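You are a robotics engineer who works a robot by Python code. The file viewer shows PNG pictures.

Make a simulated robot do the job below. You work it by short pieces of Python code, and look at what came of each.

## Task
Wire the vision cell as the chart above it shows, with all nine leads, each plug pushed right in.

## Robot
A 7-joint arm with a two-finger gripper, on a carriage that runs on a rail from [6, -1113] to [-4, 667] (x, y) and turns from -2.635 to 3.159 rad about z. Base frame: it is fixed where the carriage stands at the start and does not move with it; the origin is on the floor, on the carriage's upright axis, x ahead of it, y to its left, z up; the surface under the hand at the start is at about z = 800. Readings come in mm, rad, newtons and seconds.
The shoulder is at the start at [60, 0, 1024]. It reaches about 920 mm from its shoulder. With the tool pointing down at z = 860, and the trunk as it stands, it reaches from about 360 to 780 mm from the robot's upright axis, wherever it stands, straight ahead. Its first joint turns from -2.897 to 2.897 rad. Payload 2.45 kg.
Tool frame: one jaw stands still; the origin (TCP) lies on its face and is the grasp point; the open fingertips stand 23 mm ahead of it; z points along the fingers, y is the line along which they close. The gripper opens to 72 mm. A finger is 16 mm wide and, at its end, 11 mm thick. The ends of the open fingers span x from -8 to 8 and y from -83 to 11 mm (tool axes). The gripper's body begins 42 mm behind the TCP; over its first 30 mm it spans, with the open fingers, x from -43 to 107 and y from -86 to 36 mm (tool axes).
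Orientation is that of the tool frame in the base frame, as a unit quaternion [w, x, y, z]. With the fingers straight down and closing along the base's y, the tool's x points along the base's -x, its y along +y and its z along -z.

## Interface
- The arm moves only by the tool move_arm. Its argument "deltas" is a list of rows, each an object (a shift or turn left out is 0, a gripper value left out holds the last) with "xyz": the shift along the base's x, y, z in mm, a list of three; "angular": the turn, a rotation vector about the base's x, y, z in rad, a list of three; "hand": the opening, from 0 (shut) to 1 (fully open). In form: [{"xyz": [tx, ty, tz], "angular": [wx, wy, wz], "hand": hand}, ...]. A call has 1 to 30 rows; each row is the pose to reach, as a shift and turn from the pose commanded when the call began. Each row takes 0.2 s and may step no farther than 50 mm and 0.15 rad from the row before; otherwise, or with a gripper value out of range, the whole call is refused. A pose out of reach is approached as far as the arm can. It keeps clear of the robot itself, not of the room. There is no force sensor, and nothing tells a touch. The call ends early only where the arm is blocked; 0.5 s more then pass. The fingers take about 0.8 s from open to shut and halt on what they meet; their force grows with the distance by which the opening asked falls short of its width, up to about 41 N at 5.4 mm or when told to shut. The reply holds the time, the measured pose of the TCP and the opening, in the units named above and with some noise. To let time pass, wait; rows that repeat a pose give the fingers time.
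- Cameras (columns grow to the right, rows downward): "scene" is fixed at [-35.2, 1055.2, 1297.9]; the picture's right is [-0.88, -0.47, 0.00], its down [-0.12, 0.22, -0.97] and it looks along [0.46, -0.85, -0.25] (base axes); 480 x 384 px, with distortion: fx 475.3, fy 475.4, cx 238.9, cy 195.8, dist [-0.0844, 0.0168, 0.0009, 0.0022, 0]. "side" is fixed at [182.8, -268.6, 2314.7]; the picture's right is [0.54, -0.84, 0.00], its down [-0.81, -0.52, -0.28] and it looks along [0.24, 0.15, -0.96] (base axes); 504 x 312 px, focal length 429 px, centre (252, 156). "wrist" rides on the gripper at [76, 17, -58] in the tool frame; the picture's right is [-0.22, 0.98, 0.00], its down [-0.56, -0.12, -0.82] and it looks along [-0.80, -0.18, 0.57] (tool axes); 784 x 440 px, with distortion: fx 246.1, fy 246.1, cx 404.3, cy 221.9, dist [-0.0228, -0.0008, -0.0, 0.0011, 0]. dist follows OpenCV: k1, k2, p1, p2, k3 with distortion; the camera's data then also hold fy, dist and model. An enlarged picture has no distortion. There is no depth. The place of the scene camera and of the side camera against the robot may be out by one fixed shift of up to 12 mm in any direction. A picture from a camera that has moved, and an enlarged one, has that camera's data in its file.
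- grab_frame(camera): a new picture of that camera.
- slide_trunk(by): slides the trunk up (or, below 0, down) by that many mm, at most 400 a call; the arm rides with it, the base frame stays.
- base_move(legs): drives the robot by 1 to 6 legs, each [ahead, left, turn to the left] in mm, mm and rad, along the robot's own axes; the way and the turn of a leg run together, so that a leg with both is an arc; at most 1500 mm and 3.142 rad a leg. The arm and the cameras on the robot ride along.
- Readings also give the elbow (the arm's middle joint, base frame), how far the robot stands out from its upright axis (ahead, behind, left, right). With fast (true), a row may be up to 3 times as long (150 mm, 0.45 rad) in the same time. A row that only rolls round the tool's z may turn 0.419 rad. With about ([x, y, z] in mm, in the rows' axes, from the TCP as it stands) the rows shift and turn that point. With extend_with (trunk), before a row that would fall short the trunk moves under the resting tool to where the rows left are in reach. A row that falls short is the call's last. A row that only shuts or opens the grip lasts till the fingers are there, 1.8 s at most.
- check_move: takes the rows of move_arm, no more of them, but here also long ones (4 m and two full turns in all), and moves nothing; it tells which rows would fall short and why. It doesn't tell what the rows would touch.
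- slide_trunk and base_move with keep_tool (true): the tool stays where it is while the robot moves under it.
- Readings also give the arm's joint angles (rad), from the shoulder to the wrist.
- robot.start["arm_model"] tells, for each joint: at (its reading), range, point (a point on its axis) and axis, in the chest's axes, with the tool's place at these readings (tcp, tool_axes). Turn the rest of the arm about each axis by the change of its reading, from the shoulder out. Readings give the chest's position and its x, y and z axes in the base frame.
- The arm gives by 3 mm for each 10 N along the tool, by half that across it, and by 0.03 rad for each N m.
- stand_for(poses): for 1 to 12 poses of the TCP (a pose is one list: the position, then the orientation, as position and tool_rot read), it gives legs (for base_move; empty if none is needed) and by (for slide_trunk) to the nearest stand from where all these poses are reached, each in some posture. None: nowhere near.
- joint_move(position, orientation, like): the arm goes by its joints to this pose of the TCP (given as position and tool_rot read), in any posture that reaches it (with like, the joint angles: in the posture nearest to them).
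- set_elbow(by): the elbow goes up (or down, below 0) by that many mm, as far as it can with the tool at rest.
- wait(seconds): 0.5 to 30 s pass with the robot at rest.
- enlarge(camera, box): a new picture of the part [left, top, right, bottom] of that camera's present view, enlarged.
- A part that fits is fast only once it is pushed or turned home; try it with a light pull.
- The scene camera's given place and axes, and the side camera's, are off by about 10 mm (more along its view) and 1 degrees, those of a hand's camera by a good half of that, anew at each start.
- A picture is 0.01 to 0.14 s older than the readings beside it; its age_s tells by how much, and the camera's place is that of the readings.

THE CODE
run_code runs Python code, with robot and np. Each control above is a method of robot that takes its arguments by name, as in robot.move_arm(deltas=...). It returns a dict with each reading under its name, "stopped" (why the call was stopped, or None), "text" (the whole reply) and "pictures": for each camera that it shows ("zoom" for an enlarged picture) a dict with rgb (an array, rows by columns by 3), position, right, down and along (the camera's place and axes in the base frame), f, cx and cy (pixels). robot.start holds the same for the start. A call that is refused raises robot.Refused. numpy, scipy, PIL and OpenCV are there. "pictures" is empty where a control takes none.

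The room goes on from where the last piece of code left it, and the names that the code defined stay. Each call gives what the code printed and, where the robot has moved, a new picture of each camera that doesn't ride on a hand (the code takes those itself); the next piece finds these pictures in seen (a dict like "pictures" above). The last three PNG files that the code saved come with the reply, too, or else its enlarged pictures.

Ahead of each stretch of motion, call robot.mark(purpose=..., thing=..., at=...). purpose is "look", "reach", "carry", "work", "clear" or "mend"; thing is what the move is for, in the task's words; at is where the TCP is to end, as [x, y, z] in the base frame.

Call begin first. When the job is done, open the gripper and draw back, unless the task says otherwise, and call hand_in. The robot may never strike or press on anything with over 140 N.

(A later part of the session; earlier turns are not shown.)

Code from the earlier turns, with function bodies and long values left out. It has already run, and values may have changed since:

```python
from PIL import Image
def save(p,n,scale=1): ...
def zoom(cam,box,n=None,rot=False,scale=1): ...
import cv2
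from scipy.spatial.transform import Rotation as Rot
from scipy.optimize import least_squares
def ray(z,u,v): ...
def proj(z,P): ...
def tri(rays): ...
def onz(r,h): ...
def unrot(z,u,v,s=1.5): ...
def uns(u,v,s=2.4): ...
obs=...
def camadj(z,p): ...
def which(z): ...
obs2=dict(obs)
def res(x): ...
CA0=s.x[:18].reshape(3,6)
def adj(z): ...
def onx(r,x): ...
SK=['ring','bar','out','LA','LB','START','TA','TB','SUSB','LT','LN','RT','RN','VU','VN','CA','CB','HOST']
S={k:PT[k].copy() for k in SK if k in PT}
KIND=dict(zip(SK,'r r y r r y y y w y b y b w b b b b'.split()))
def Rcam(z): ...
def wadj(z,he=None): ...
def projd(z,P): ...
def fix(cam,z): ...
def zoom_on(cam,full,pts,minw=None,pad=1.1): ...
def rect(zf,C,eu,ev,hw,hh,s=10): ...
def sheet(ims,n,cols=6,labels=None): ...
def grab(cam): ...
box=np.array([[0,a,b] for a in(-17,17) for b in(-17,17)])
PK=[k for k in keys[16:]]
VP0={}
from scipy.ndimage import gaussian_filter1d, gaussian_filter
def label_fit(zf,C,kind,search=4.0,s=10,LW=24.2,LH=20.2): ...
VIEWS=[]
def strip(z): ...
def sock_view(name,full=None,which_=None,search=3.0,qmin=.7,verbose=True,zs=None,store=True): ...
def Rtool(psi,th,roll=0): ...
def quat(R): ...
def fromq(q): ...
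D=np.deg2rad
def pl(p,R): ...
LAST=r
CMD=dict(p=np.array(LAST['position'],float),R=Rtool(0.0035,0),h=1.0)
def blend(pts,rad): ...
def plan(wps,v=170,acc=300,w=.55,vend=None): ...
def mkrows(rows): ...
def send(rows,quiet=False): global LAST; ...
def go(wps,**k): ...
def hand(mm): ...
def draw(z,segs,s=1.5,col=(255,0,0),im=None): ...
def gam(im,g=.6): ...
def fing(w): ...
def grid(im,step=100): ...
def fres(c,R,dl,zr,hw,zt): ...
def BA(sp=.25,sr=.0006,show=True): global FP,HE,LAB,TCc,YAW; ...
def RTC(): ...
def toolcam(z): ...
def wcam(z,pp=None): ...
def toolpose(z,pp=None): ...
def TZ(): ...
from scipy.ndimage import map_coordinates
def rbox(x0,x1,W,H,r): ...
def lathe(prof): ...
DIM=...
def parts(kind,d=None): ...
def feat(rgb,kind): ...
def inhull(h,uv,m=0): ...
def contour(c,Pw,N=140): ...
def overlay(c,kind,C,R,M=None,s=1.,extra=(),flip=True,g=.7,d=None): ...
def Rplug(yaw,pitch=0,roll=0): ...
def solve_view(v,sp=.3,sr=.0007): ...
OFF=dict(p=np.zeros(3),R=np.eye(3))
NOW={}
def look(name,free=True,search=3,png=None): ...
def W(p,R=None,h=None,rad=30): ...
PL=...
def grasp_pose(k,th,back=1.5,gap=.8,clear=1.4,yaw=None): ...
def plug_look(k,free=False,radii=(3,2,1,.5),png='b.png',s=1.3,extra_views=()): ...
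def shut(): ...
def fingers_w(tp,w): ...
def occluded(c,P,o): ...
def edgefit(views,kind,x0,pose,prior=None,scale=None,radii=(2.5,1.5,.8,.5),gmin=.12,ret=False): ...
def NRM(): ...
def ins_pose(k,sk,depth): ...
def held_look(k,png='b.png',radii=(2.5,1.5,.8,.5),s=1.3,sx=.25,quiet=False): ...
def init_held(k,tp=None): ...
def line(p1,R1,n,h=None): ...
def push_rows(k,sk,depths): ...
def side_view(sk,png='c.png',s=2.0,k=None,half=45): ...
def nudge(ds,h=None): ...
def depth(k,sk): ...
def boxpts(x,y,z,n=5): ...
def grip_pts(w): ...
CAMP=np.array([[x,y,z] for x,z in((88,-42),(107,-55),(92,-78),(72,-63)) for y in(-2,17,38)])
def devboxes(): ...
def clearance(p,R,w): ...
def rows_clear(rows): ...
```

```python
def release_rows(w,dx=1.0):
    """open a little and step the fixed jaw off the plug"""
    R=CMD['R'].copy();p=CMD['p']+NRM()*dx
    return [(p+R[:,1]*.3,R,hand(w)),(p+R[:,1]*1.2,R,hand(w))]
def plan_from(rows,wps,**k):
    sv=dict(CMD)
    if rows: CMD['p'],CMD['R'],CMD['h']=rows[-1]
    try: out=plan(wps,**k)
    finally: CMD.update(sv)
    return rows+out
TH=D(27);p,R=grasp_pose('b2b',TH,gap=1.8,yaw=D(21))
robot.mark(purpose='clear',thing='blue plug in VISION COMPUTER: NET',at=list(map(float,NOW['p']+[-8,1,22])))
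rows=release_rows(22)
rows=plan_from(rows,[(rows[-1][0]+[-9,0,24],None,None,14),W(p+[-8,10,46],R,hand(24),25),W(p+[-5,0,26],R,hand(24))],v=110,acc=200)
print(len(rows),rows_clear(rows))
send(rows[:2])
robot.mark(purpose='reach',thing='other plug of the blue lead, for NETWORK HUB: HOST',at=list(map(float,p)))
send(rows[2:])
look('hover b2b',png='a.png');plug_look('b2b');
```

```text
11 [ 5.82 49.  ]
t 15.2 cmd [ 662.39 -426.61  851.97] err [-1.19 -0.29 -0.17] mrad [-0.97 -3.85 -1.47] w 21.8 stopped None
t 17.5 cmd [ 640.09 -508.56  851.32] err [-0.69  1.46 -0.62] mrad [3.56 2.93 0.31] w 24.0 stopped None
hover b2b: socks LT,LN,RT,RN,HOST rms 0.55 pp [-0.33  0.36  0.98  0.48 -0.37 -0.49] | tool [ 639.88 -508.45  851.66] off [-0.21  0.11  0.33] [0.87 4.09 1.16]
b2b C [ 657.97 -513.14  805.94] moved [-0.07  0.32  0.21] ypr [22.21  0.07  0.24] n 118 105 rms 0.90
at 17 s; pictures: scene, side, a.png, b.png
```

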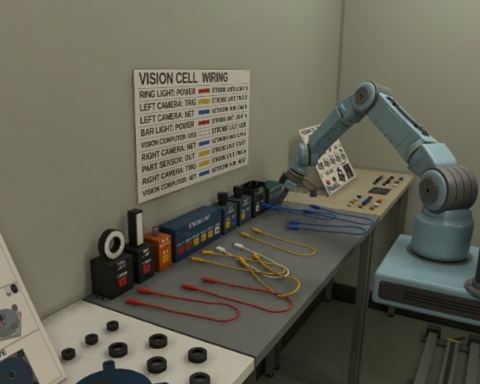

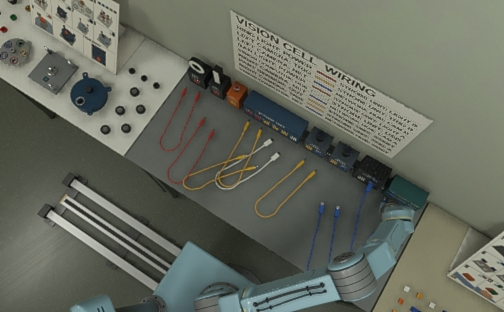

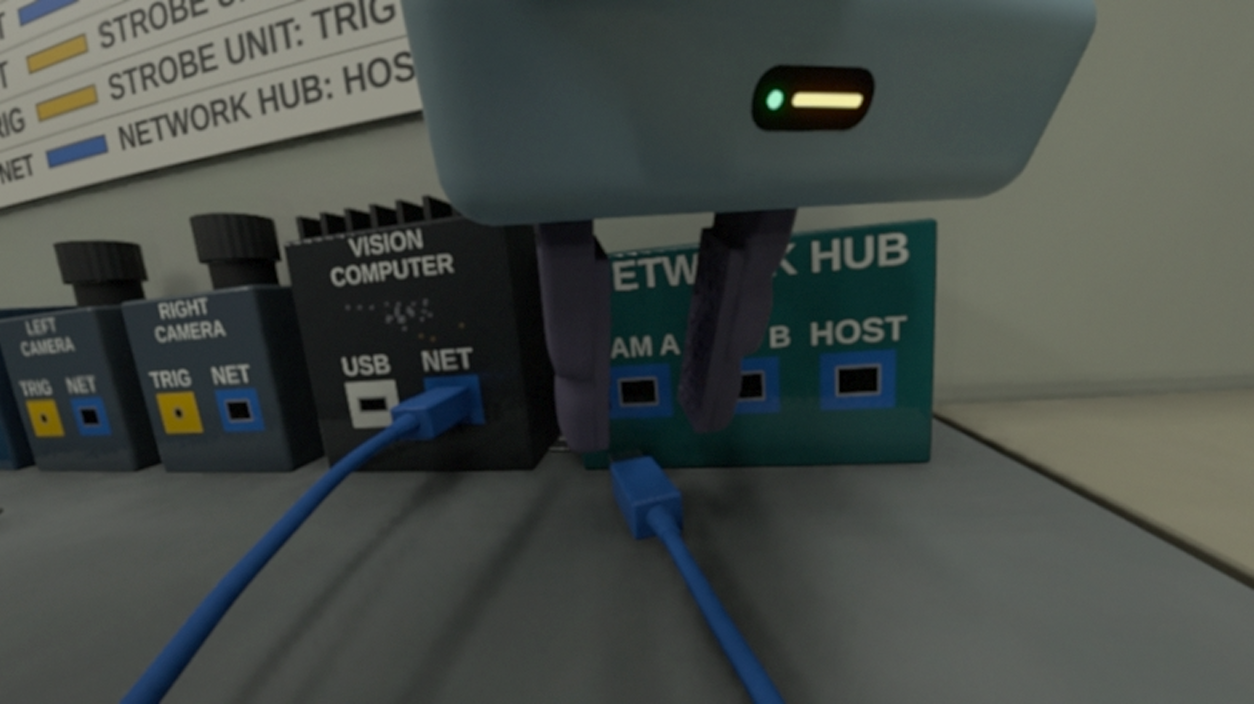

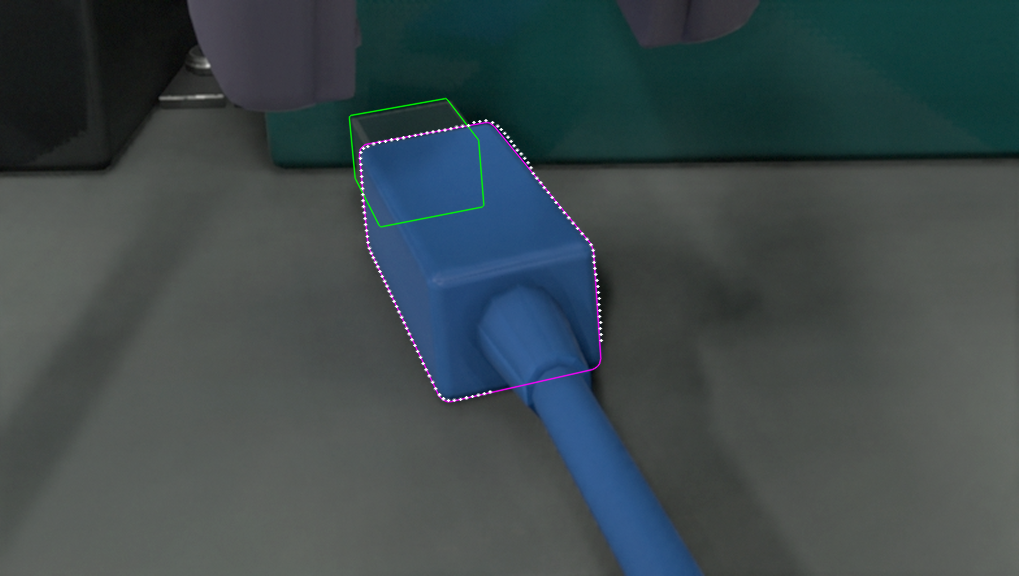

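```python
def pick(k,th,w,gap=1.3,clear=1.5,yaw=None,back=1.5):
    p,R=grasp_pose(k,th,gap=gap,clear=clear,yaw=yaw,back=back)
    rows=plan([W(p+[0,0,14]-R[:,2]*0,R,hand(w),8),W(p,R,hand(w))],v=60,acc=120)
    rows.append((rows[-1][0],rows[-1][1],0.));print('clear',rows_clear(rows))
    send(rows)
    look('grip '+k,free=False);init_held(k);print('g0',PL[k]['g0'],'tips over table %.1f'%((NOW['p']+NOW['R']@[8,0,23])[2]-TZ()))
def bring(k,sk,thing,vias,v=110,stand=6,png=True):
    p,R=ins_pose(k,sk,-stand)
    robot.mark(purpose='carry',thing=thing,at=list(map(float,ins_pose(k,sk,DIM[PL[k]['kind']]['Ln'])[0])))
    rows=plan(vias(p,R)+[W(p-NRM()*6,R,None,8),W(p,R)],v=v,acc=180);print(len(rows),'clear',rows_clear(rows))
    send(rows)
    look('pre '+sk,png='a.png' if png else None);held_look(k);print('tip - socket',PL[k]['tip']-S[sk])
pick('b2b',TH,24,gap=1.6,yaw=D(21))
bring('b2b','HOST','blue lead to NETWORK HUB: HOST',lambda p,R:[(CMD['p']+[-7,-4,20],None,None,15)])
```

```text
clear [ 6.26 23.1 ]
t 19.5 cmd [ 644.26 -508.93  825.13] err [-0.76 -0.07  0.97] mrad [-3.02 -1.54 -0.57] w 13.6 stopped None
grip b2b: socks LT,LN,RT,RN,HOST rms 0.45 pp [-0.67 -0.32  0.37 -0.81 -0.23  0.79] | tool [ 643.   -509.67  825.31] off [-1.26 -0.74  0.18] [-1.15  0.64  0.  ]
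g0 [-2.49 -6.8  23.07] tips over table 1.4
8 clear [ 8.07 26.2 ]
t 21.7 cmd [ 641.33 -580.27  850.91] err [-0.23 -0.23 -0.61] mrad [1.41 2.04 2.28] w 13.6 stopped None
pre HOST: socks CA,CB rms 0.56 pp [-0.32  0.21  0.64  0.32 -0.27  0.22] | tool [ 640.7  -580.15  850.75] off [-0.63  0.12 -0.17] [0.51 0.42 3.98]
b2b held g [-2.7  -7.06 23.15] shift [ 0.22 -0.26  0.02] deg [-0.07 -0.49  0.29] n 60 53 rms 1.23 | ypr [ 0.38 -0.28  0.27] tip [ 679.72 -586.94  831.28]
tip - socket [-6.11 -0.21 -0.55]
at 22 s; pictures: scene, side, a.png, b.png
```

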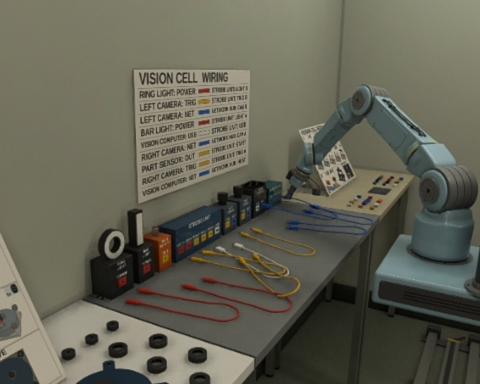

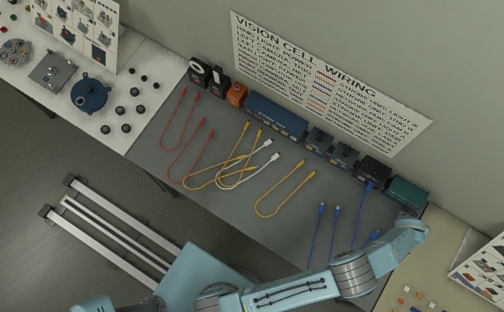

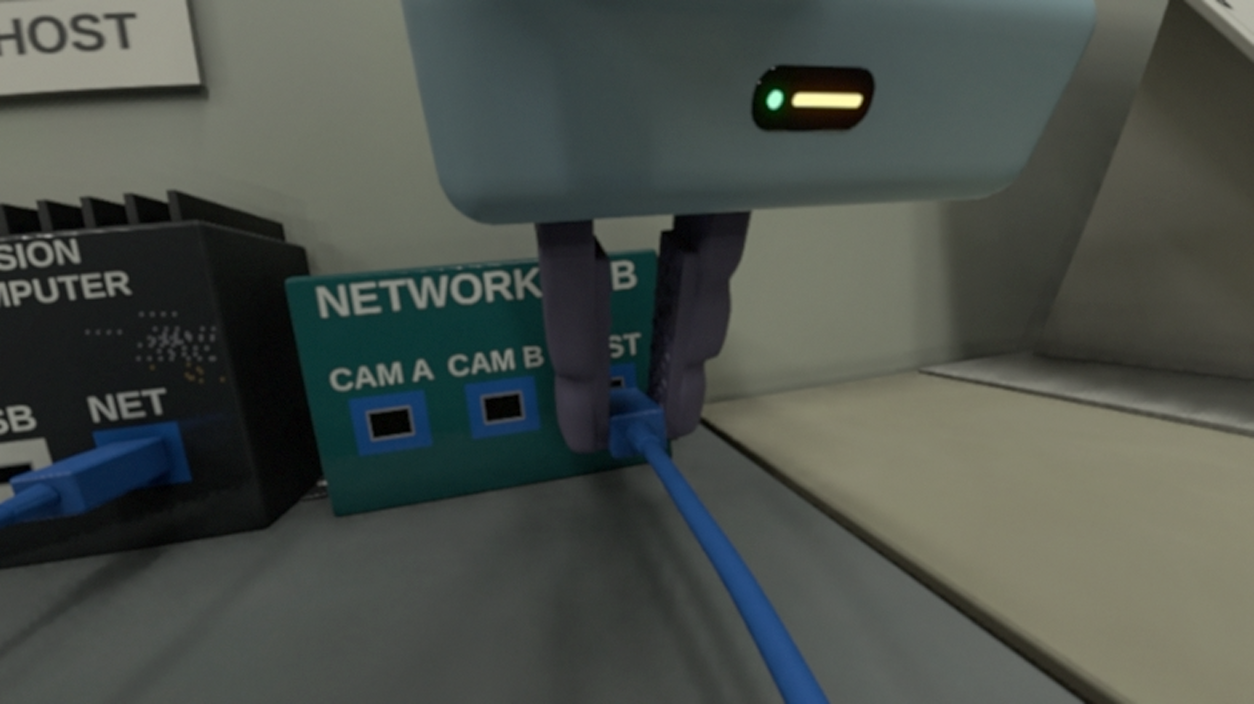

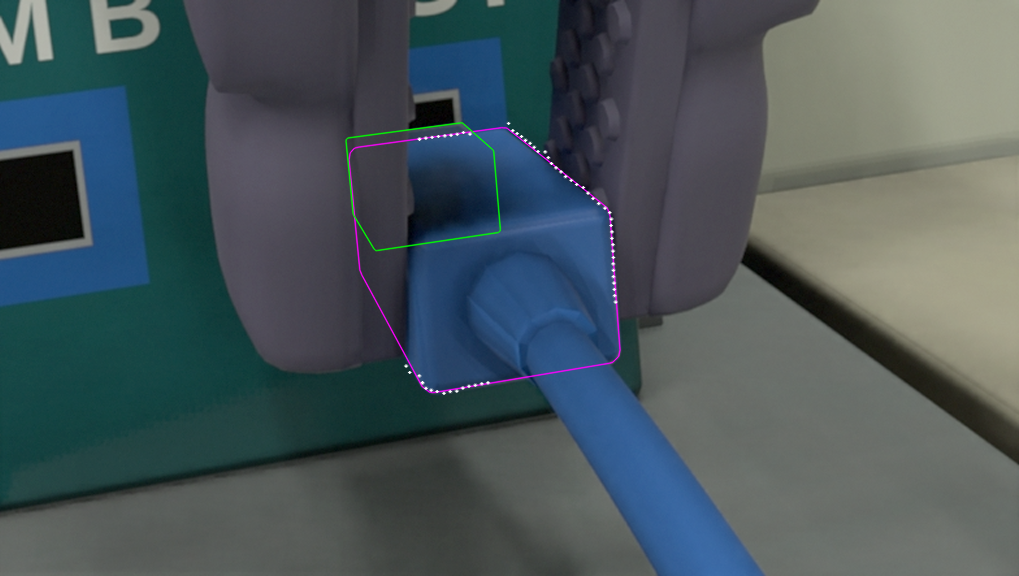

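```python
FULL={'b':12.25}
def insert(k,sk,thing,over=5.8,auto=True,tol=.7,png='c.png'):
    kind=PL[k]['kind'];Ln=FULL.get(kind,DIM[kind]['Ln'])
    robot.mark(purpose='work',thing=thing,at=list(map(float,ins_pose(k,sk,Ln)[0])))
    ds=[-4,-1.5,1.]+list(np.linspace(1,Ln+over-1,int(np.ceil((Ln+over-2)/3.6))+1)[1:])+[Ln+over]
    send(push_rows(k,sk,ds))
    look('in '+sk,free=False);dp=depth(k,sk);PL[k]['dp']=dp
    if auto and dp>Ln-tol: tug(k,sk)
    else: print('NOT PULLED')
    if png: side_view(sk,png,2.,half=15)
def tug(k,sk,pull=1.2):
    dp=PL[k]['dp'];give=-(NOW['p']-OFF['p']-CMD['p'])@NRM()
    send(nudge([-give*.6,-give-pull]))
    look('pull '+sk,free=False);d2=depth(k,sk);print('HOLDS' if d2>dp-.35 else 'MOVED',round(d2-dp,2))
insert('b2b','HOST','blue plug into NETWORK HUB: HOST')
```

```text
t 23.5 cmd [ 665.41 -579.81  851.24] err [-5.11 -0.39  1.26] mrad [ 0.33 10.76  2.35] w 13.6 stopped None
in HOST: socks CA,CB rms 0.49 pp [-0.43  0.53  0.05  0.11  0.04  0.38] | tool [ 659.42 -580.13  851.38] off [-5.98 -0.32  0.13] [-0.33 11.55  2.07]
depth 12.24 lat -0.21 up 0.07 give [-5.36 -0.44  0.3 ]
t 24.1 cmd [ 658.85 -579.85  851.24] err [ 1.25 -0.25  0.86] mrad [-5.49  0.56  0.95] w 13.6 stopped None
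pull HOST: socks CA,CB rms 0.31 pp [-0.05  0.39 -0.09  0.17  0.08  0.19] | tool [ 659.06 -580.07  851.1 ] off [ 0.21 -0.22 -0.14] [-3.2   0.66  0.47]
depth 12.08 lat -0.26 up 0.24 give [ 0.84 -0.34  0.03]
HOLDS -0.16
at 24 s; pictures: scene, side, c.png
```

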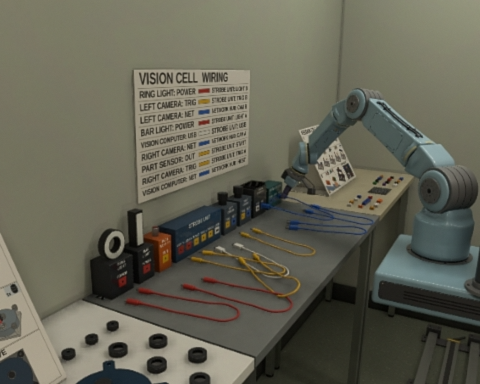

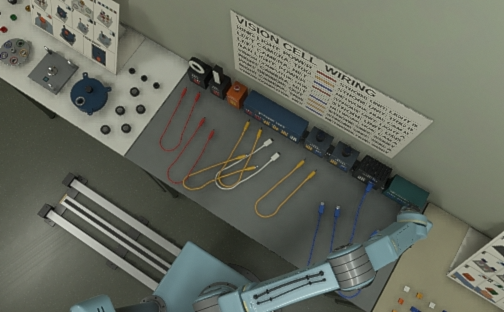

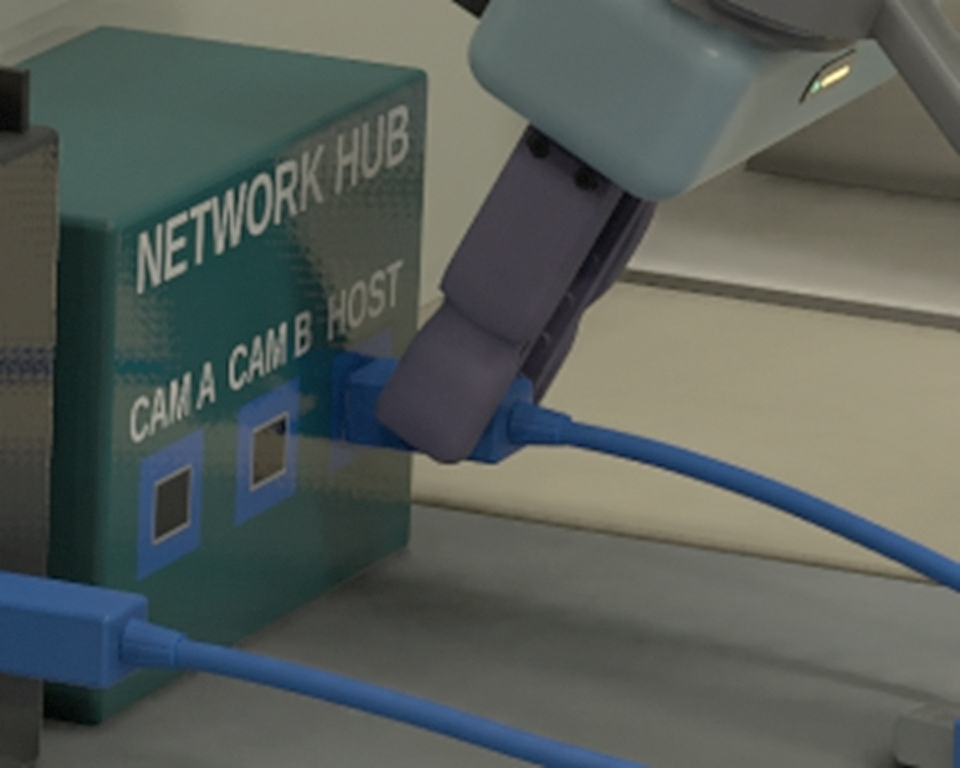

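```python
BA(sp=.6,sr=.0012)
NOW['pp']=NOW['v']['pp'];oldp=NOW['p'].copy();NOW['p'],NOW['R']=toolpose(NOW['full'],NOW['pp']);print('frame shift',NOW['p']-oldp);OFF['p']=OFF['p']+NOW['p']-oldp
# re-register the fixed cameras on the refined sockets
def regfixed():
    for ci in(1,2):
        def f(p):
            r=[]
            for k,o in obs.items():
                for z,uv in o:
                    if which(z)==ci: r+=list((proj(camadj(z,p),S[k])-uv)/z['f']*np.linalg.norm(S[k]-z['position'])/.5)
            for k in PK:
                if k in PL0 and k[:2]!='y2':
                    for z,uv in obs2[k]:
                        if which(z)==ci: r+=list((proj(camadj(z,p),PL0[k])-uv)/z['f']*np.linalg.norm(PL0[k]-z['position'])/.7)
            return np.r_[r,p[:3]/10,p[3:]/.017]
        s=least_squares(f,CA0[ci],x_scale=[1,1,1,.001,.001,.001]);CA0[ci]=s.x;print(ci,s.x*[1,1,1,57.3,57.3,57.3],np.sqrt(np.mean(s.fun**2)))
PL0={};ims=[];lab=[]
YAW0=dict(r1a=-5,r1b=-5,r2a=-5,r2b=-5,y1a=0,y1b=0,y2a=-42,y2b=-45,wa=-25,wb=-17,y3a=-13,y3b=-13,b1a=18,b1b=18,b3a=-14,b3b=-18)
for k in PK:
    if k[:2]=='b2' or VP0[k] is None: continue
    kind=k[0];d=DIM[kind];c=wcam(VP0[k],VIEWS[0]['pp']);zo,uv=obs2[k][0]
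    C0=onz(ray(wcam(zo,VIEWS[0]['pp']),*uv),TZ()+d['H']/2)
    def pose(x): return np.array([x[0],x[1],TZ()+d['H']/2]),Rplug(x[2]),d
    x,info=edgefit([(c,[])],kind,[C0[0],C0[1],D(YAW0[k])],pose,scale=[1,1,.05],radii=(4,3,2,1.5,1),gmin=.06)
    C,R,_=pose(x);PL[k]=dict(kind=kind,C=C,yaw=x[2],pitch=0,roll=0);PL0[k]=C.copy();print(k,C,'%.1f'%np.rad2deg(x[2]),info['n'],info['inl'],'%.2f'%info['rms'])
    im=overlay(c,kind,C,R,None,1.5,flip=False);u=(proj(c,C)*1.5).astype(int);u=np.clip(u,110,[im.shape[1]-110,im.shape[0]-110]);ims.append(im[u[1]-110:u[1]+110,u[0]-110:u[0]+110][::-1,::-1]);lab.append(k)
sheet(ims,'a.png',5,lab)
regfixed()
def top_view(png='b.png',y0=-660,y1=380,s=1.3,x0=270,x1=720):
    f=grab('side');C=np.array([(x0+x1)/2,(y0+y1)/2,TZ()+3]);out=None
    ys=np.linspace(y0,y1,max(1,int(round((y1-y0)/260)))+1);cols=[]
    for a,b in list(zip(ys[:-1],ys[1:]))[::-1]:
        rows=[]
        for xa,xb in(((x0+x1)/2,x1),(x0,(x0+x1)/2)):
            P=np.array([[x,y,C[2]] for x in(xa,xb) for y in(a,b)]);z=zoom_on('side',f,P,pad=1.08)
            sh=(int((xb-xa)*s)+1,int((b-a)*s)+1,3)
            rows.append(np.zeros(sh,np.uint8) if z is None else rect(adj(z),P.mean(0),(0,-1,0),(-1,0,0),(b-a)/2,(xb-xa)/2,s)[:sh[0]-1,:sh[1]-1])
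        w=min(r.shape[1] for r in rows);cols.append(np.concatenate([r[:,:w] for r in rows],0))
    h=min(c.shape[0] for c in cols);im=gam(np.concatenate([c[:h] for c in cols],1),.8).copy()
    for y in range(int(np.ceil(y0/100))*100,y1,100):
        for x in range(300,x1,100):
            u,v=int((y1-y)*s),int((x1-x)*s);cv2.drawMarker(im,(u,v),(255,255,255),cv2.MARKER_CROSS,6,1)
            if x==300: cv2.putText(im,str(y),(u-15,v+20),0,.45,(255,255,255),1)
    Image.fromarray(im).save(png)
top_view()
```

```text
rms 0.2722740225076078 HE [-2.14  0.8  -4.71 -6.02  1.62 -5.12] sd [1.   1.24 0.93 0.94 1.15 0.46]
x0,yaw,z0 682.7388259463597 4.78472009723614 832.2968126743837 sd [1.07 1.25 1.25] L [24.11 20.11] TC [ 78.61  17.08 -60.63] [  0.7  -31.59   7.53  23.  ]
ys [ 303.07  215.14  139.18   70.31   32.44   -5.58  -43.53  -81.43 -119.4  -184.44 -222.38 -286.3  -324.24 -397.14 -435.07 -510.97 -548.92 -586.74]
press VN [-0.87  0.65 -0.23 -1.32  0.31  1.26]
press2 VN [ 0.29 -0.18 -0.52 -0.26  0.18  0.27]
pull VN [-0.11  0.86 -0.22 -0.16  0.3  -0.83]
hover b2b [-0.15  0.16  1.03  0.44 -0.56 -1.06]
grip b2b [-0.35 -0.68  0.43 -0.82 -0.25  0.89]
pre HOST [-0.35 -0.26  0.72  0.68 -0.27 -0.18]
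in HOST [-0.4   0.07  0.12  0.08 -0.01  0.08]
pull HOST [ 0.1  -0.04 -0.06  0.38  0.05 -0.17]
frame shift [-0.18 -0.    0.41]
r1b [639.54 274.26 806.3 ] 12.3 117 106 1.09
r2a [563.73 203.22 806.3 ] 2.6 118 108 1.23
r2b [542.6 145.7 806.3] 7.5 116 107 0.97
y1a [643.45  55.35 805.8 ] 7.1 116 72 1.41
y1b [643.65  -0.52 805.8 ] 12.2 114 74 1.17
y2a [534.37   7.28 805.8 ] -41.1 126 71 0.77
y2b [514.45 -46.66 805.8 ] -45.2 126 69 0.94
wa [628.23 -46.92 805.3 ] -14.4 114 54 1.39
wb [596.28 -97.99 805.3 ] -9.3 115 50 1.25
y3a [ 625.77 -188.61  805.8 ] -15.1 118 82 1.39
y3b [ 611.82 -243.15  805.8 ] -13.6 118 89 1.42
b1a [ 521.3  -334.05  806.3 ] 19.5 124 124 0.62
b1b [ 539.7  -387.02  806.3 ] 19.4 123 123 0.44
b3a [ 539.62 -533.67  806.3 ] -11.6 123 105 0.68
b3b [ 542.51 -606.85  806.3 ] -16.0 121 121 0.44
1 [ 4.39 -4.78  7.54 -0.07  0.8   0.53] 0.8228622469840714
2 [ -0.59   2.54 -14.71   0.07   0.05  -0.33] 1.3526584925004739
at 24 s; pictures: a.png, b.png
```

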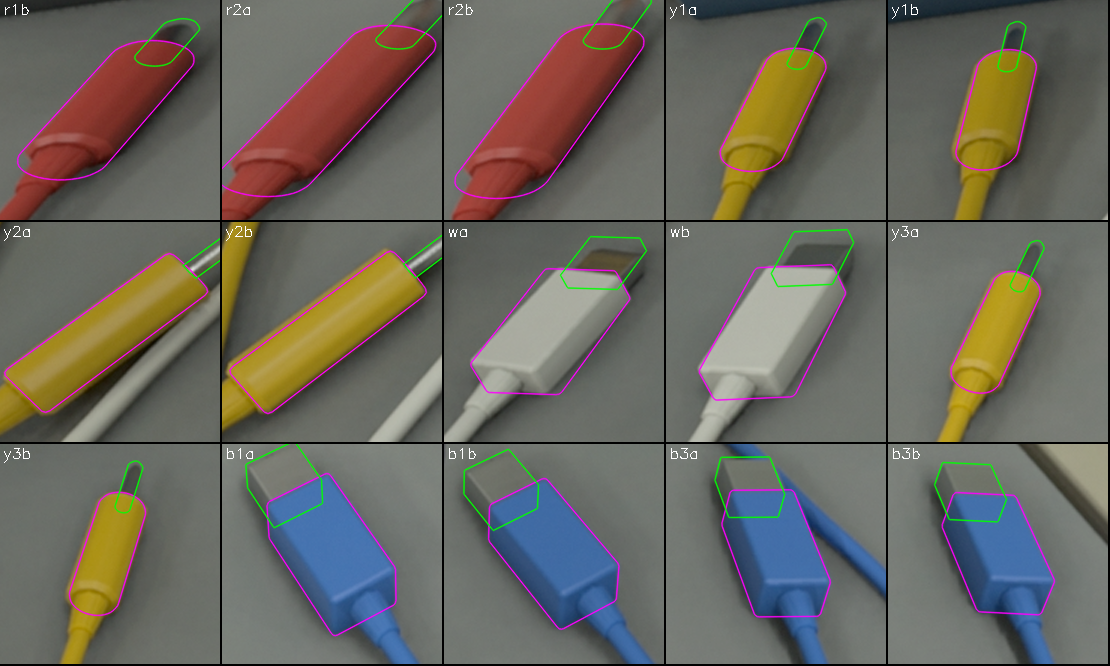

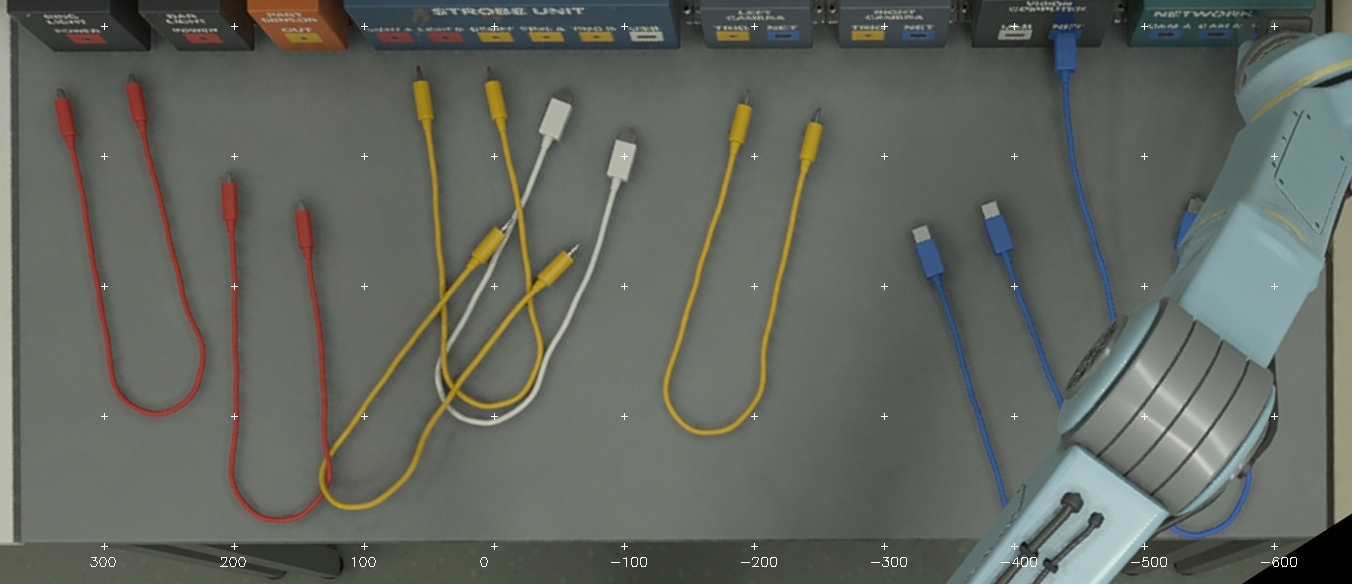

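```python
DIM['y'].update(W=12.,H=12.,L=28.);DIM['r'].update(W=12.,H=12.,L=28.);DIM['w'].update(W=16.,H=10.)
def leave_to(k,th,w,held_thing,thing,wopen,vias=None,hov=26,v=170,up=24,yaw=None,free=False,radii=(4,3,2,1,.5),dry=False):
    p,R=grasp_pose(k,th,gap=1.3,yaw=yaw);hv=p+[0,0,hov]-np.array([R[0,2],R[1,2],0])*12
    rel=release_rows(wopen);p1=rel[-1][0]+[-9,0,up]
    mid=[] if vias is None else vias(p,R)
    d=p1+OFF['p']-hv;d[2]=0;d*=min(.3,25/np.linalg.norm(d))
    rows=plan_from(rel,[(p1,None,None,14)]+mid+[W(hv+d+[0,0,18],R,hand(w),25),W(hv,R,hand(w))],v=v,acc=220)
    print(len(rows),'clear',rows_clear(rows))
    if dry: return rows
    robot.mark(purpose='clear',thing=held_thing,at=list(map(float,p1+OFF['p'])))
    send(rows[:2],quiet=True)
    robot.mark(purpose='reach',thing=thing,at=list(map(float,p)))
    send(rows[2:])
    look('hover '+k,png='a.png');plug_look(k,free=free,radii=radii)
TH=D(18)
leave_to('b1b',TH,24,'blue plug in NETWORK HUB: HOST','blue lead for NETWORK HUB: CAM A',22)
```

```text
14 clear [ 8.69 47.52]
t 27.7 cmd [ 526.64 -382.75  851.8 ] err [-1.94 -0.35 -0.9 ] mrad [ 1.13 -2.95 -1.29] w 23.7 stopped None
hover b1b: socks out,LA,LB,START,TA,TB,SUSB,LT,LN,RT,VU,CA,CB rms 0.46 pp [ 0.54 -0.8   1.02  0.31 -1.   -0.  ] | tool [ 525.76 -383.04  852.66] off [-0.89 -0.29  0.86] [ 0.16 -2.72 -2.41]
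b1b C [ 539.7  -386.9   806.32] moved [-0.    0.12  0.02] ypr [19.46 -0.24  0.22] n 117 117 rms 0.54
at 28 s; pictures: scene, side, a.png, b.png
```

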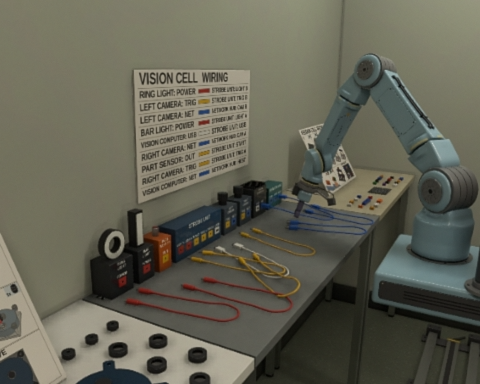

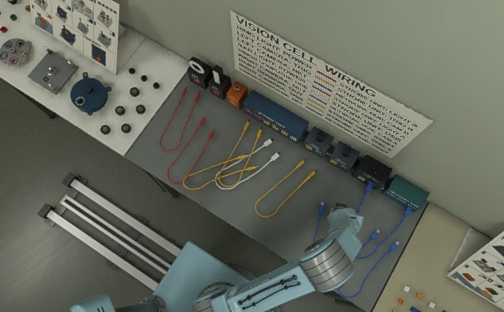

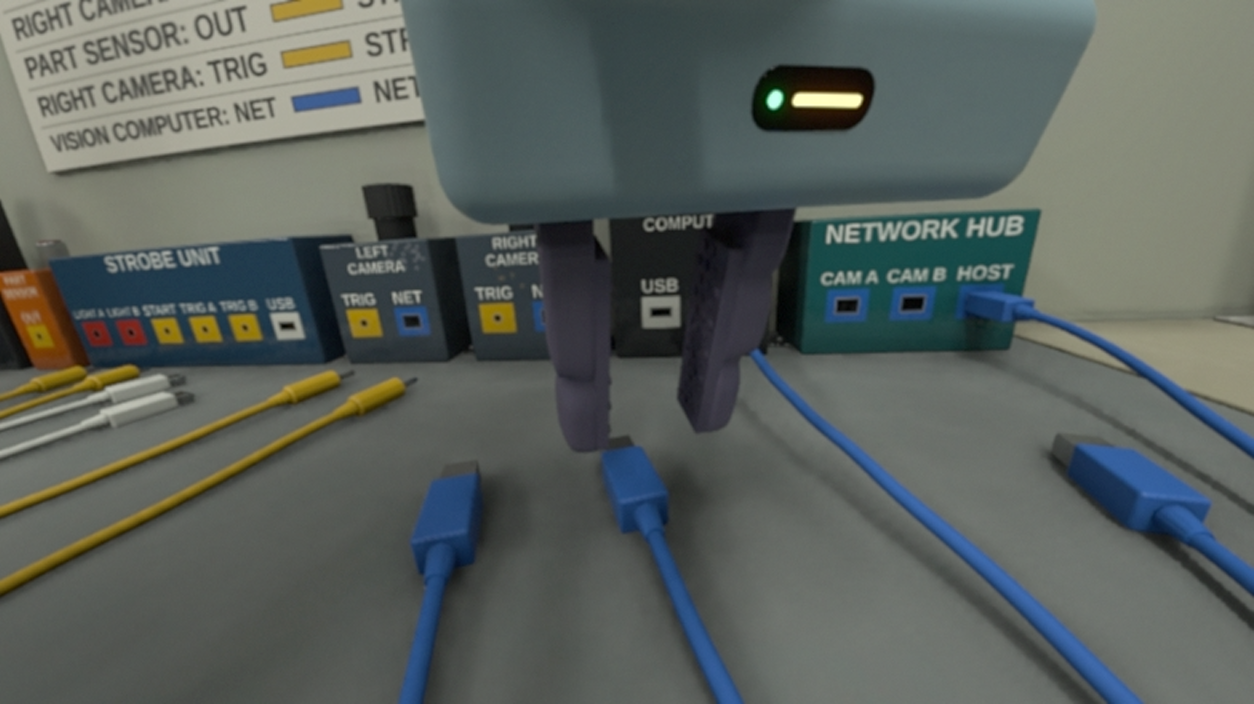

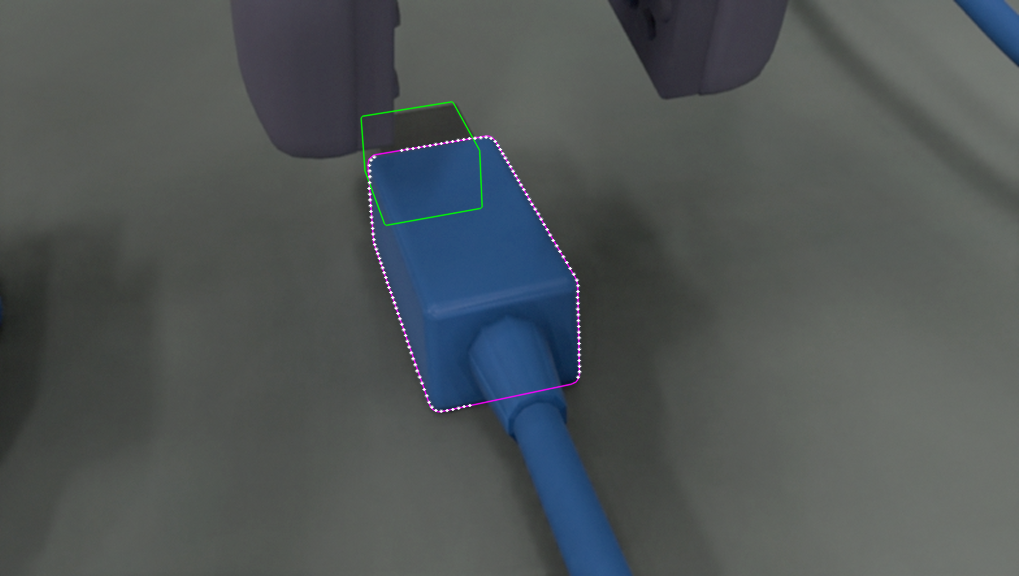

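```python
def dimfit(k,extra=(),png=None):
    q=PL[k];kind=q['kind'];d0=DIM[kind]
    pts=q['C']+np.array([[a,b,c] for a in(-26,34) for b in(-14,14) for c in(-8,9)])@Rplug(q['yaw']).T
    z=zoom_on('wrist',NOW['full'],pts);vs=[(wcam(z,NOW['pp']),fingers_w((NOW['p'],NOW['R']),NOW['w'])),(wcam(VP0[k],VIEWS[0]['pp']),[])]+list(extra)
    def pose(x):
        H=x[5] if kind in'bw' else x[4]
        return np.array([x[0],x[1],TZ()+H/2+x[6]]),Rplug(x[2],x[7]),dict(d0,L=x[3],W=x[4],H=H)
    x,info=edgefit(vs,kind,[*q['C'][:2],q['yaw'],d0['L'],d0['W'],d0['H'],0,0],pose,scale=[1,1,.05,1,1,1,1,.05],prior=lambda x:[x[6]/.3,x[7]/.01,(x[5]-d0['H'])/5],radii=(3,2,1.5,1),gmin=.06)
    print(k,x,np.rad2deg(x[[2,7]]),info['n'],info['inl'],'%.2f'%info['rms'])
    C,R,d=pose(x);q.update(C=C,yaw=x[2]);return overlay(vs[0][0],kind,C,R,info['M'][0],d=d)
sheet([dimfit(k) for k in('y3b','y3a','wb','wa')],'c.png',2)
pick('b1b',TH,24)
bring('b1b','CA','blue lead to NETWORK HUB: CAM A',lambda p,R:[(CMD['p']+[4,-4,36],None,None,25),W(p+[-28,12,8],R,None,25)],v=140)
```

```text
y3b [ 611.03 -243.01   -0.25   27.31   12.04   12.     -0.07   -0.  ] [-14.22  -0.07] 240 240 0.76
y3a [ 624.92 -188.77   -0.25   27.27   12.02   12.     -0.1    -0.  ] [-14.18  -0.13] 242 241 0.68
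wb [596.8  -97.76  -0.27  27.84  15.89   8.24   0.84   0.  ] [-15.57   0.13] 247 242 0.37
wa [628.6  -46.71  -0.38  27.76  16.     8.24   0.79   0.  ] [-21.95   0.17] 248 244 0.44
clear [112.69  38.6 ]
t 29.6 cmd [ 530.18 -381.01  825.28] err [0.02 0.71 0.52] mrad [-3.09 -0.74 -2.9 ] w 13.6 stopped None
grip b1b: socks out,LA,LB,START,TA,TB,SUSB,LT,LN,RT,CA,CB rms 0.57 pp [ 0.25 -0.17 -1.53 -0.22  0.94  1.68] | tool [ 529.39 -380.96  826.1 ] off [-0.79  0.05  0.82] [-1.71 -0.54 -2.06]
g0 [-1.3  -6.8  21.21] tips over table 1.5
11 clear [25.03 42.14]
t 32.9 cmd [ 646.27 -504.07  851.19] err [-1.27  1.67 -1.19] mrad [-0.81  3.66 -1.27] w 13.6 stopped None
pre CA: socks VU rms 0.88 pp [ 0.42 -0.13  0.89  0.24 -0.49 -0.29] | tool [ 644.25 -503.66  851.11] off [-2.02  0.41 -0.08] [-0.87  3.93 -0.03]
b1b held g [-1.24 -6.89 21.02] shift [-0.11 -0.09  0.16] deg [-0.03  0.63  0.14] n 66 57 rms 0.85 | ypr [0.38 0.25 0.09] tip [ 677.83 -510.35  831.58]
tip - socket [-7.36  0.62 -0.72]
at 33 s; pictures: scene, side, c.png, a.png, b.png
```

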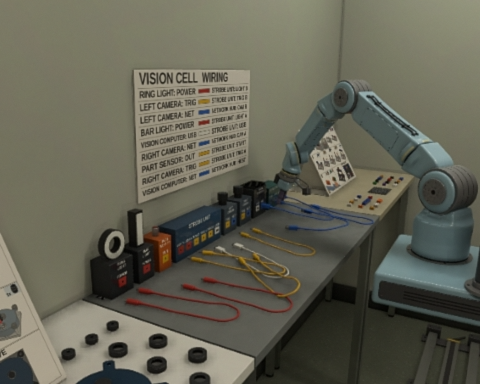

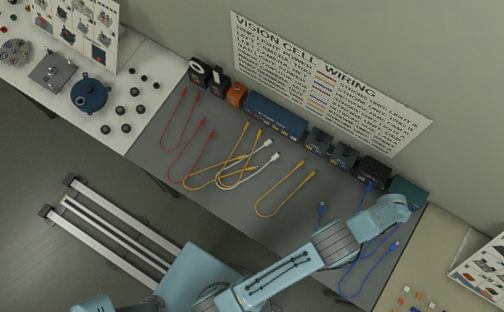

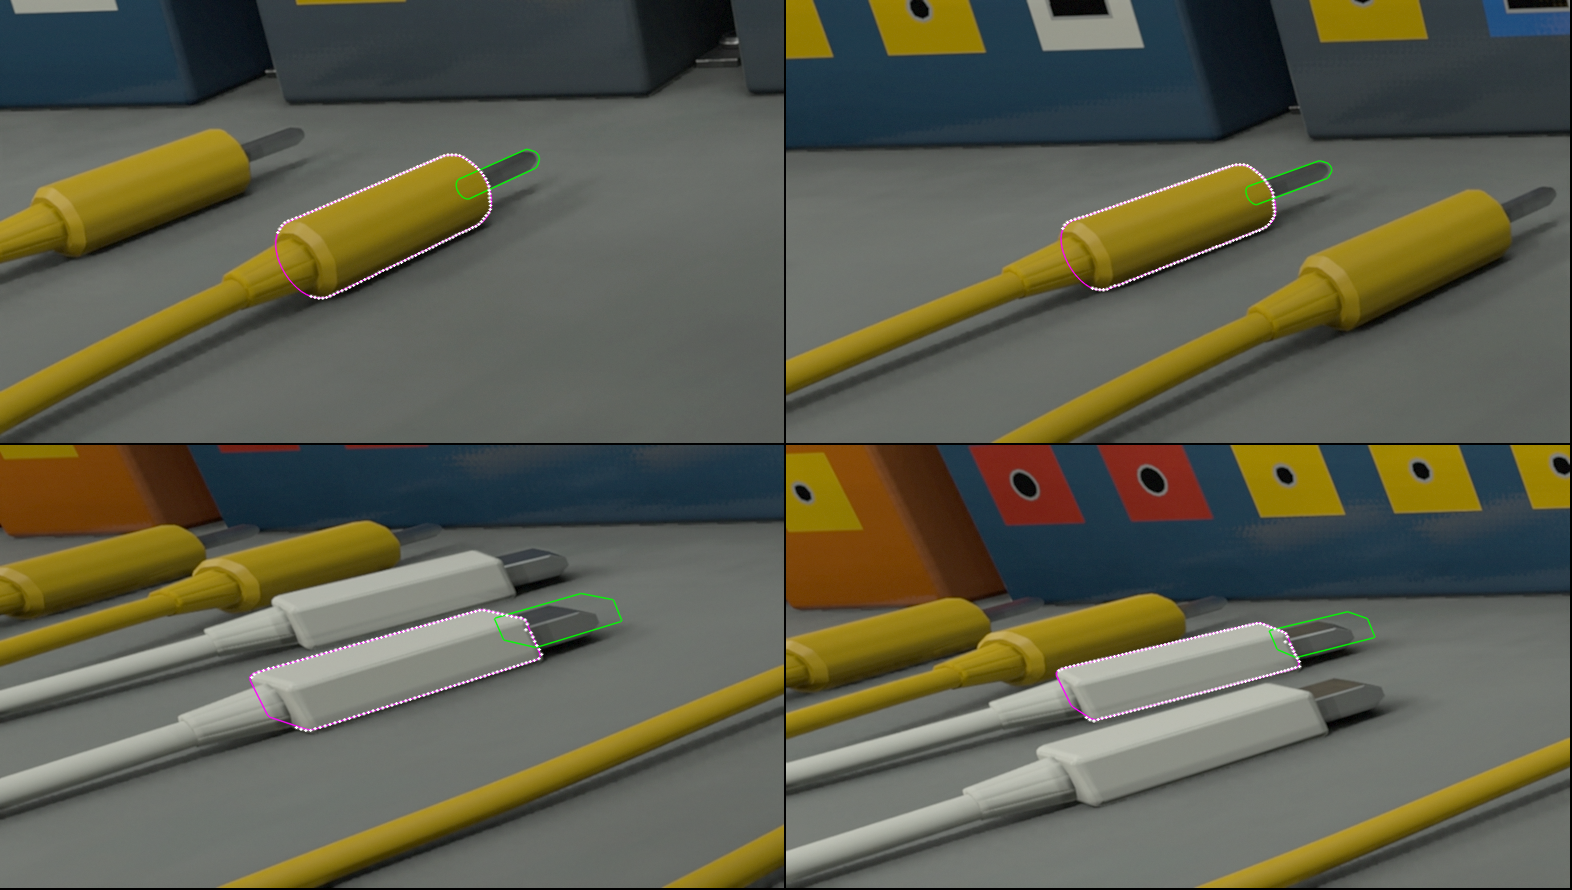

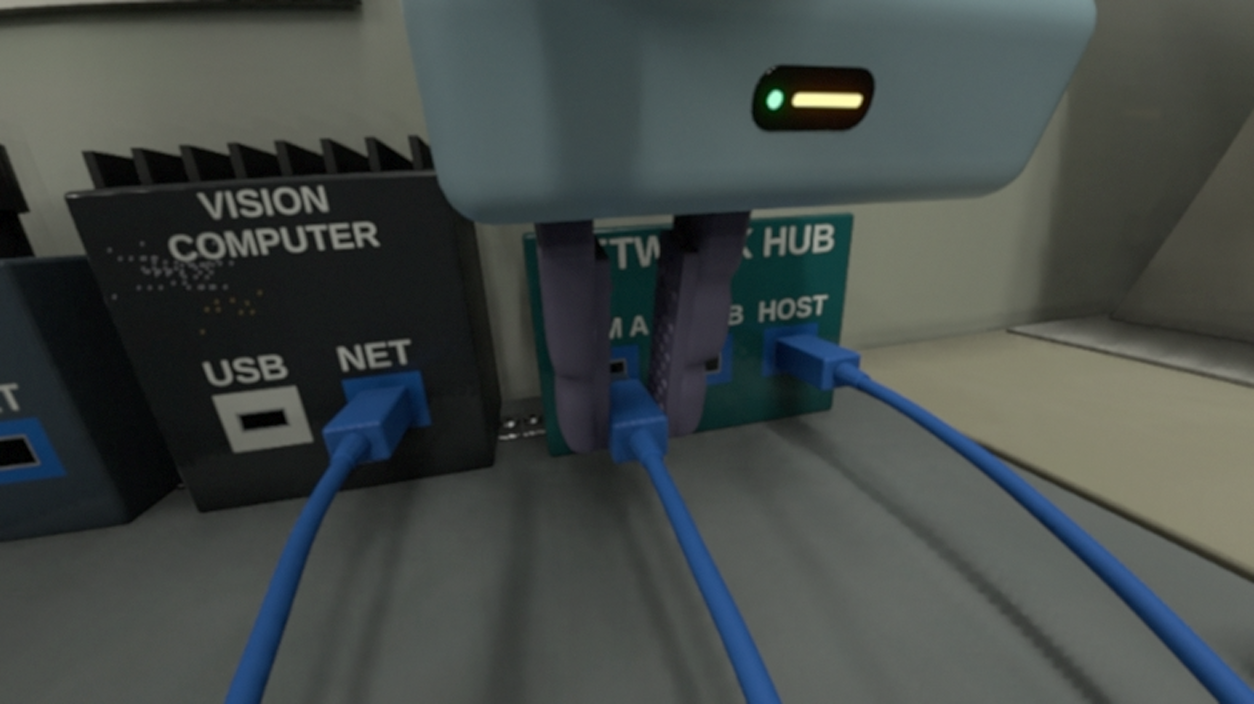

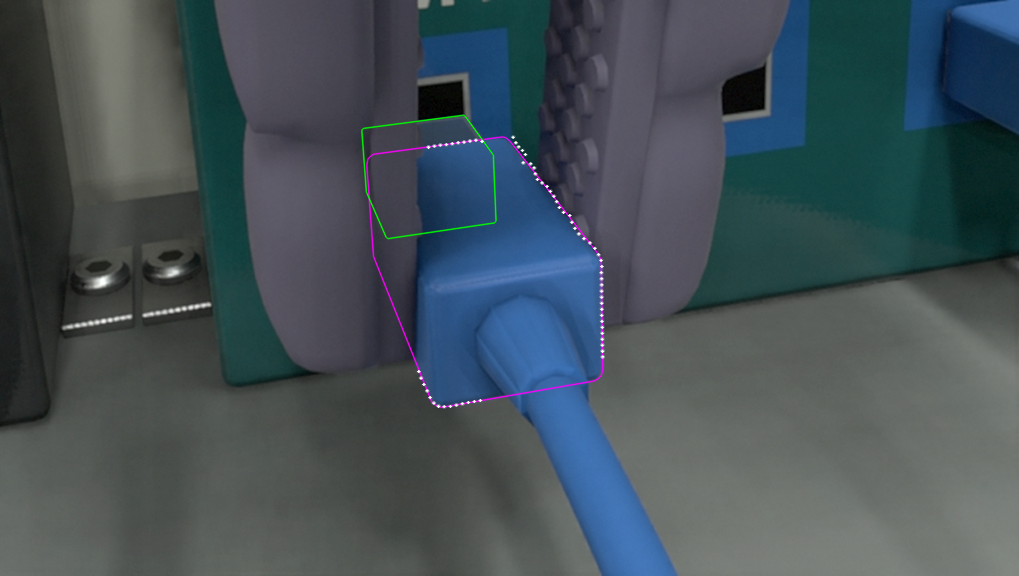

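```python
DIM['y'].update(L=27.5,W=12.,H=12.);DIM['r'].update(L=27.5);DIM['w'].update(L=27.9,W=16.,H=9.,Ln=9.5)
FILLED={'VN':'b2a','HOST':'b2b'};HELD=[None]
def labfeat(rgb,k):
    im=gaussian_filter(rgb.astype(float),(1,1,0));R,G,B=im[...,0],im[...,1],im[...,2];kind=KIND[k]
    if k=='out': return G-.5*B
    return {'r':R-.5*(G+B),'y':G+.3*R-1.3*B,'b':B-.7*G-.3*R,'w':(R+G+B)/3}[kind]
def edge_pose(full,pp0,w,sp=.7,sr=.0012,png=None):
    zs={}
    c0=wcam(full,pp0)
    order=sorted(SK,key=lambda k:np.linalg.norm(S[k]-c0['position']))
    for k in order:
        if np.linalg.norm(S[k]-c0['position'])>420 or len(zs)>=9: continue
        z=zoom_on('wrist',full,S[k]+box)
        if z is not None: zs[k]=(z,labfeat(z['rgb'],k))
    ey=np.array([-YAW,1,0]);ez=np.array([0,0,1.]);a,b=LAB/2;pp=pp0.copy()
    tu=np.linspace(-a+1.2,a-1.2,15);tv=np.linspace(-b+1.2,b-1.2,13)
    O=np.concatenate([tu[:,None]*ey+b*ez,tu[:,None]*ey-b*ez,tv[:,None]*ez+a*ey,tv[:,None]*ez-a*ey]);N=np.concatenate([[ez]*15,[-ez]*15,[ey]*13,[-ey]*13]);EID=np.repeat(np.arange(4),[15,15,13,13])
    for rad in(2.2,1.,.5):
        tp=toolpose(full,pp);p,R=tp
        occ=[(p,R,np.array([-9,-1,-45]),np.array([9,15,24])),(p,R,np.array([-9,-w-15,-45]),np.array([9,-w+1,24])),(p,R,np.array([-24,-88,-80]),np.array([24,38,-40]))]
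        for k in FILLED:
            d=DIM[KIND[k]];occ.append((S[k],Rplug(YAW),np.array([-30,-d['W']/2-.8,-d['H']/2-.8]),np.array([-.01,d['W']/2+.8,d['H']/2+.8])));occ.append((S[k],Rplug(YAW),np.array([-55,-5,-6]),np.array([-28,5,5])))
        if HELD[0]:
            q=PL[HELD[0]];d=DIM[q['kind']];occ.append((p+R@q['g'],R@q['Rg'],np.array([-15,-d['W']/2-1,-d['H']/2-1]),np.array([15,d['W']/2+1,d['H']/2+1])));occ.append((p+R@q['g'],R@q['Rg'],np.array([0,-d['Wn']/2-1,-d['Hn']/2-1]),np.array([15+d['Ln'],d['Wn']/2+1,d['Hn']/2+1])))
        M=[]
        for k,(z,F) in zs.items():
            c=wcam(z,pp);P=S[k]+O;ok=np.ones(len(P),bool)
            for o in occ: ok&=~occluded(c,P-NRM()*.02,o)
            ss=np.arange(-rad-.4,rad+.41,.04);Q=proj(c,P[:,None]+N[:,None]*ss[None,:,None]);Hh,Ww=F.shape;ok&=((Q>1)&(Q<[Ww-2,Hh-2])).all((1,2))
            pr=map_coordinates(F,[Q[...,1],Q[...,0]],order=1);g=np.zeros_like(pr);g[:,8:-8]=pr[:,:-16]-pr[:,16:]
            j=g.argmax(1);gm=g.max(1);wt=np.clip(g-.5*gm[:,None],0,None)*(np.abs(ss[None]-ss[j][:,None])<.7);e=(wt*ss).sum(1)/np.maximum(wt.sum(1),1e-9)
            if ok.sum()<3: continue
            ok&=gm>max(8,.45*np.percentile(gm[ok],75))
            if ok.sum()<3: continue
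            M.append((k,z,proj(c,P+N*e[:,None])[ok],P[ok],N[ok],EID[ok],np.linalg.norm(S[k]-c['position'])))
        def f(x):
            r=[]
            for k,z,uv,P,Nn,ei,dist in M:
                c=wcam(z,x);d=c['along']+np.outer((uv[:,0]-z['cx'])/z['f'],c['right'])+np.outer((uv[:,1]-z['cy'])/z['f'],c['down'])
                X=c['position']+d*(((P[0]-c['position'])@NRM())/(d@NRM()))[:,None]
                r.append(((X-P)*Nn).sum(1)/(.15*max(1,dist/140)**1.5))
            pr=np.r_[x[:3]/sp,x[3:]/sr];fs=1.2
            return np.concatenate(r+[np.sign(pr)*fs*np.sqrt(np.expm1(np.minimum((pr/fs)**2,40)))])
        s=least_squares(f,pp,x_scale=[1,1,1,.002,.002,.002],loss='cauchy',f_scale=1.2);pp=s.x
    n=len(s.fun)-6;inl=np.abs(s.fun[:n])<2
    return pp,'%s inl %d/%d rms %.2f'%(' '.join('%s:%d'%(m[0],len(m[2])) for m in M),inl.sum(),n,np.sqrt(np.mean(s.fun[:n][inl]**2)) if inl.any() else 9)
def look(name,free=True,search=3,png=None):
    full=grab('wrist');v,ims,lab=sock_view(name,full,which_=[k for k in SK if k not in FILLED] or SK[:1],search=search,verbose=False);rms=solve_view(v,.7,.0012)
    pp,txt=edge_pose(full,v['pp'],LAST['width']);dpp=pp-v['pp']
    p,R=toolpose(full,pp);NOW.update(full=full,pp=pp,p=p,R=R,v=v,name=name,w=LAST['width'])
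    dp=p-CMD['p'];dR=R@CMD['R'].T
    print('%s: [%s] pp'%(name,txt),pp*[1,1,1,1e3,1e3,1e3],'vs whole',dpp[:3],'| tool',p,'off',dp,Rot.from_matrix(dR).as_rotvec()*1e3)
    if free: OFF['p'],OFF['R']=dp,dR
    if png: Image.fromarray(cv2.resize(gam(full['rgb'],.8),None,fx=1.5,fy=1.5,interpolation=cv2.INTER_CUBIC)[::-1,::-1]).save(png)
    return NOW
HELD[0]='b1b';VIEWS.pop()
look('pre CA');held_look('b1b');print('tip - socket',PL['b1b']['tip']-S['CA'])
```

```text
pre CA: [CA:11 VN:35 CB:15 VU:56 HOST:36 RN:32 inl 185/185 rms 0.09] pp [ 0.81  0.11  0.59  2.12 -0.38 -0.75] vs whole [ 0.22  0.15 -0.27] | tool [ 644.63 -503.4   850.77] off [-1.64  0.67 -0.42] [ 1.02  4.03 -0.49]
b1b held g [-1.2  -6.89 20.98] shift [-0.16 -0.09  0.19] deg [-0.04  0.58  0.13] n 66 57 rms 0.85 | ypr [0.35 0.2  0.18] tip [ 678.15 -510.06  831.24]
tip - socket [-7.04  0.91 -1.06]
at 33 s; pictures: b.png
```

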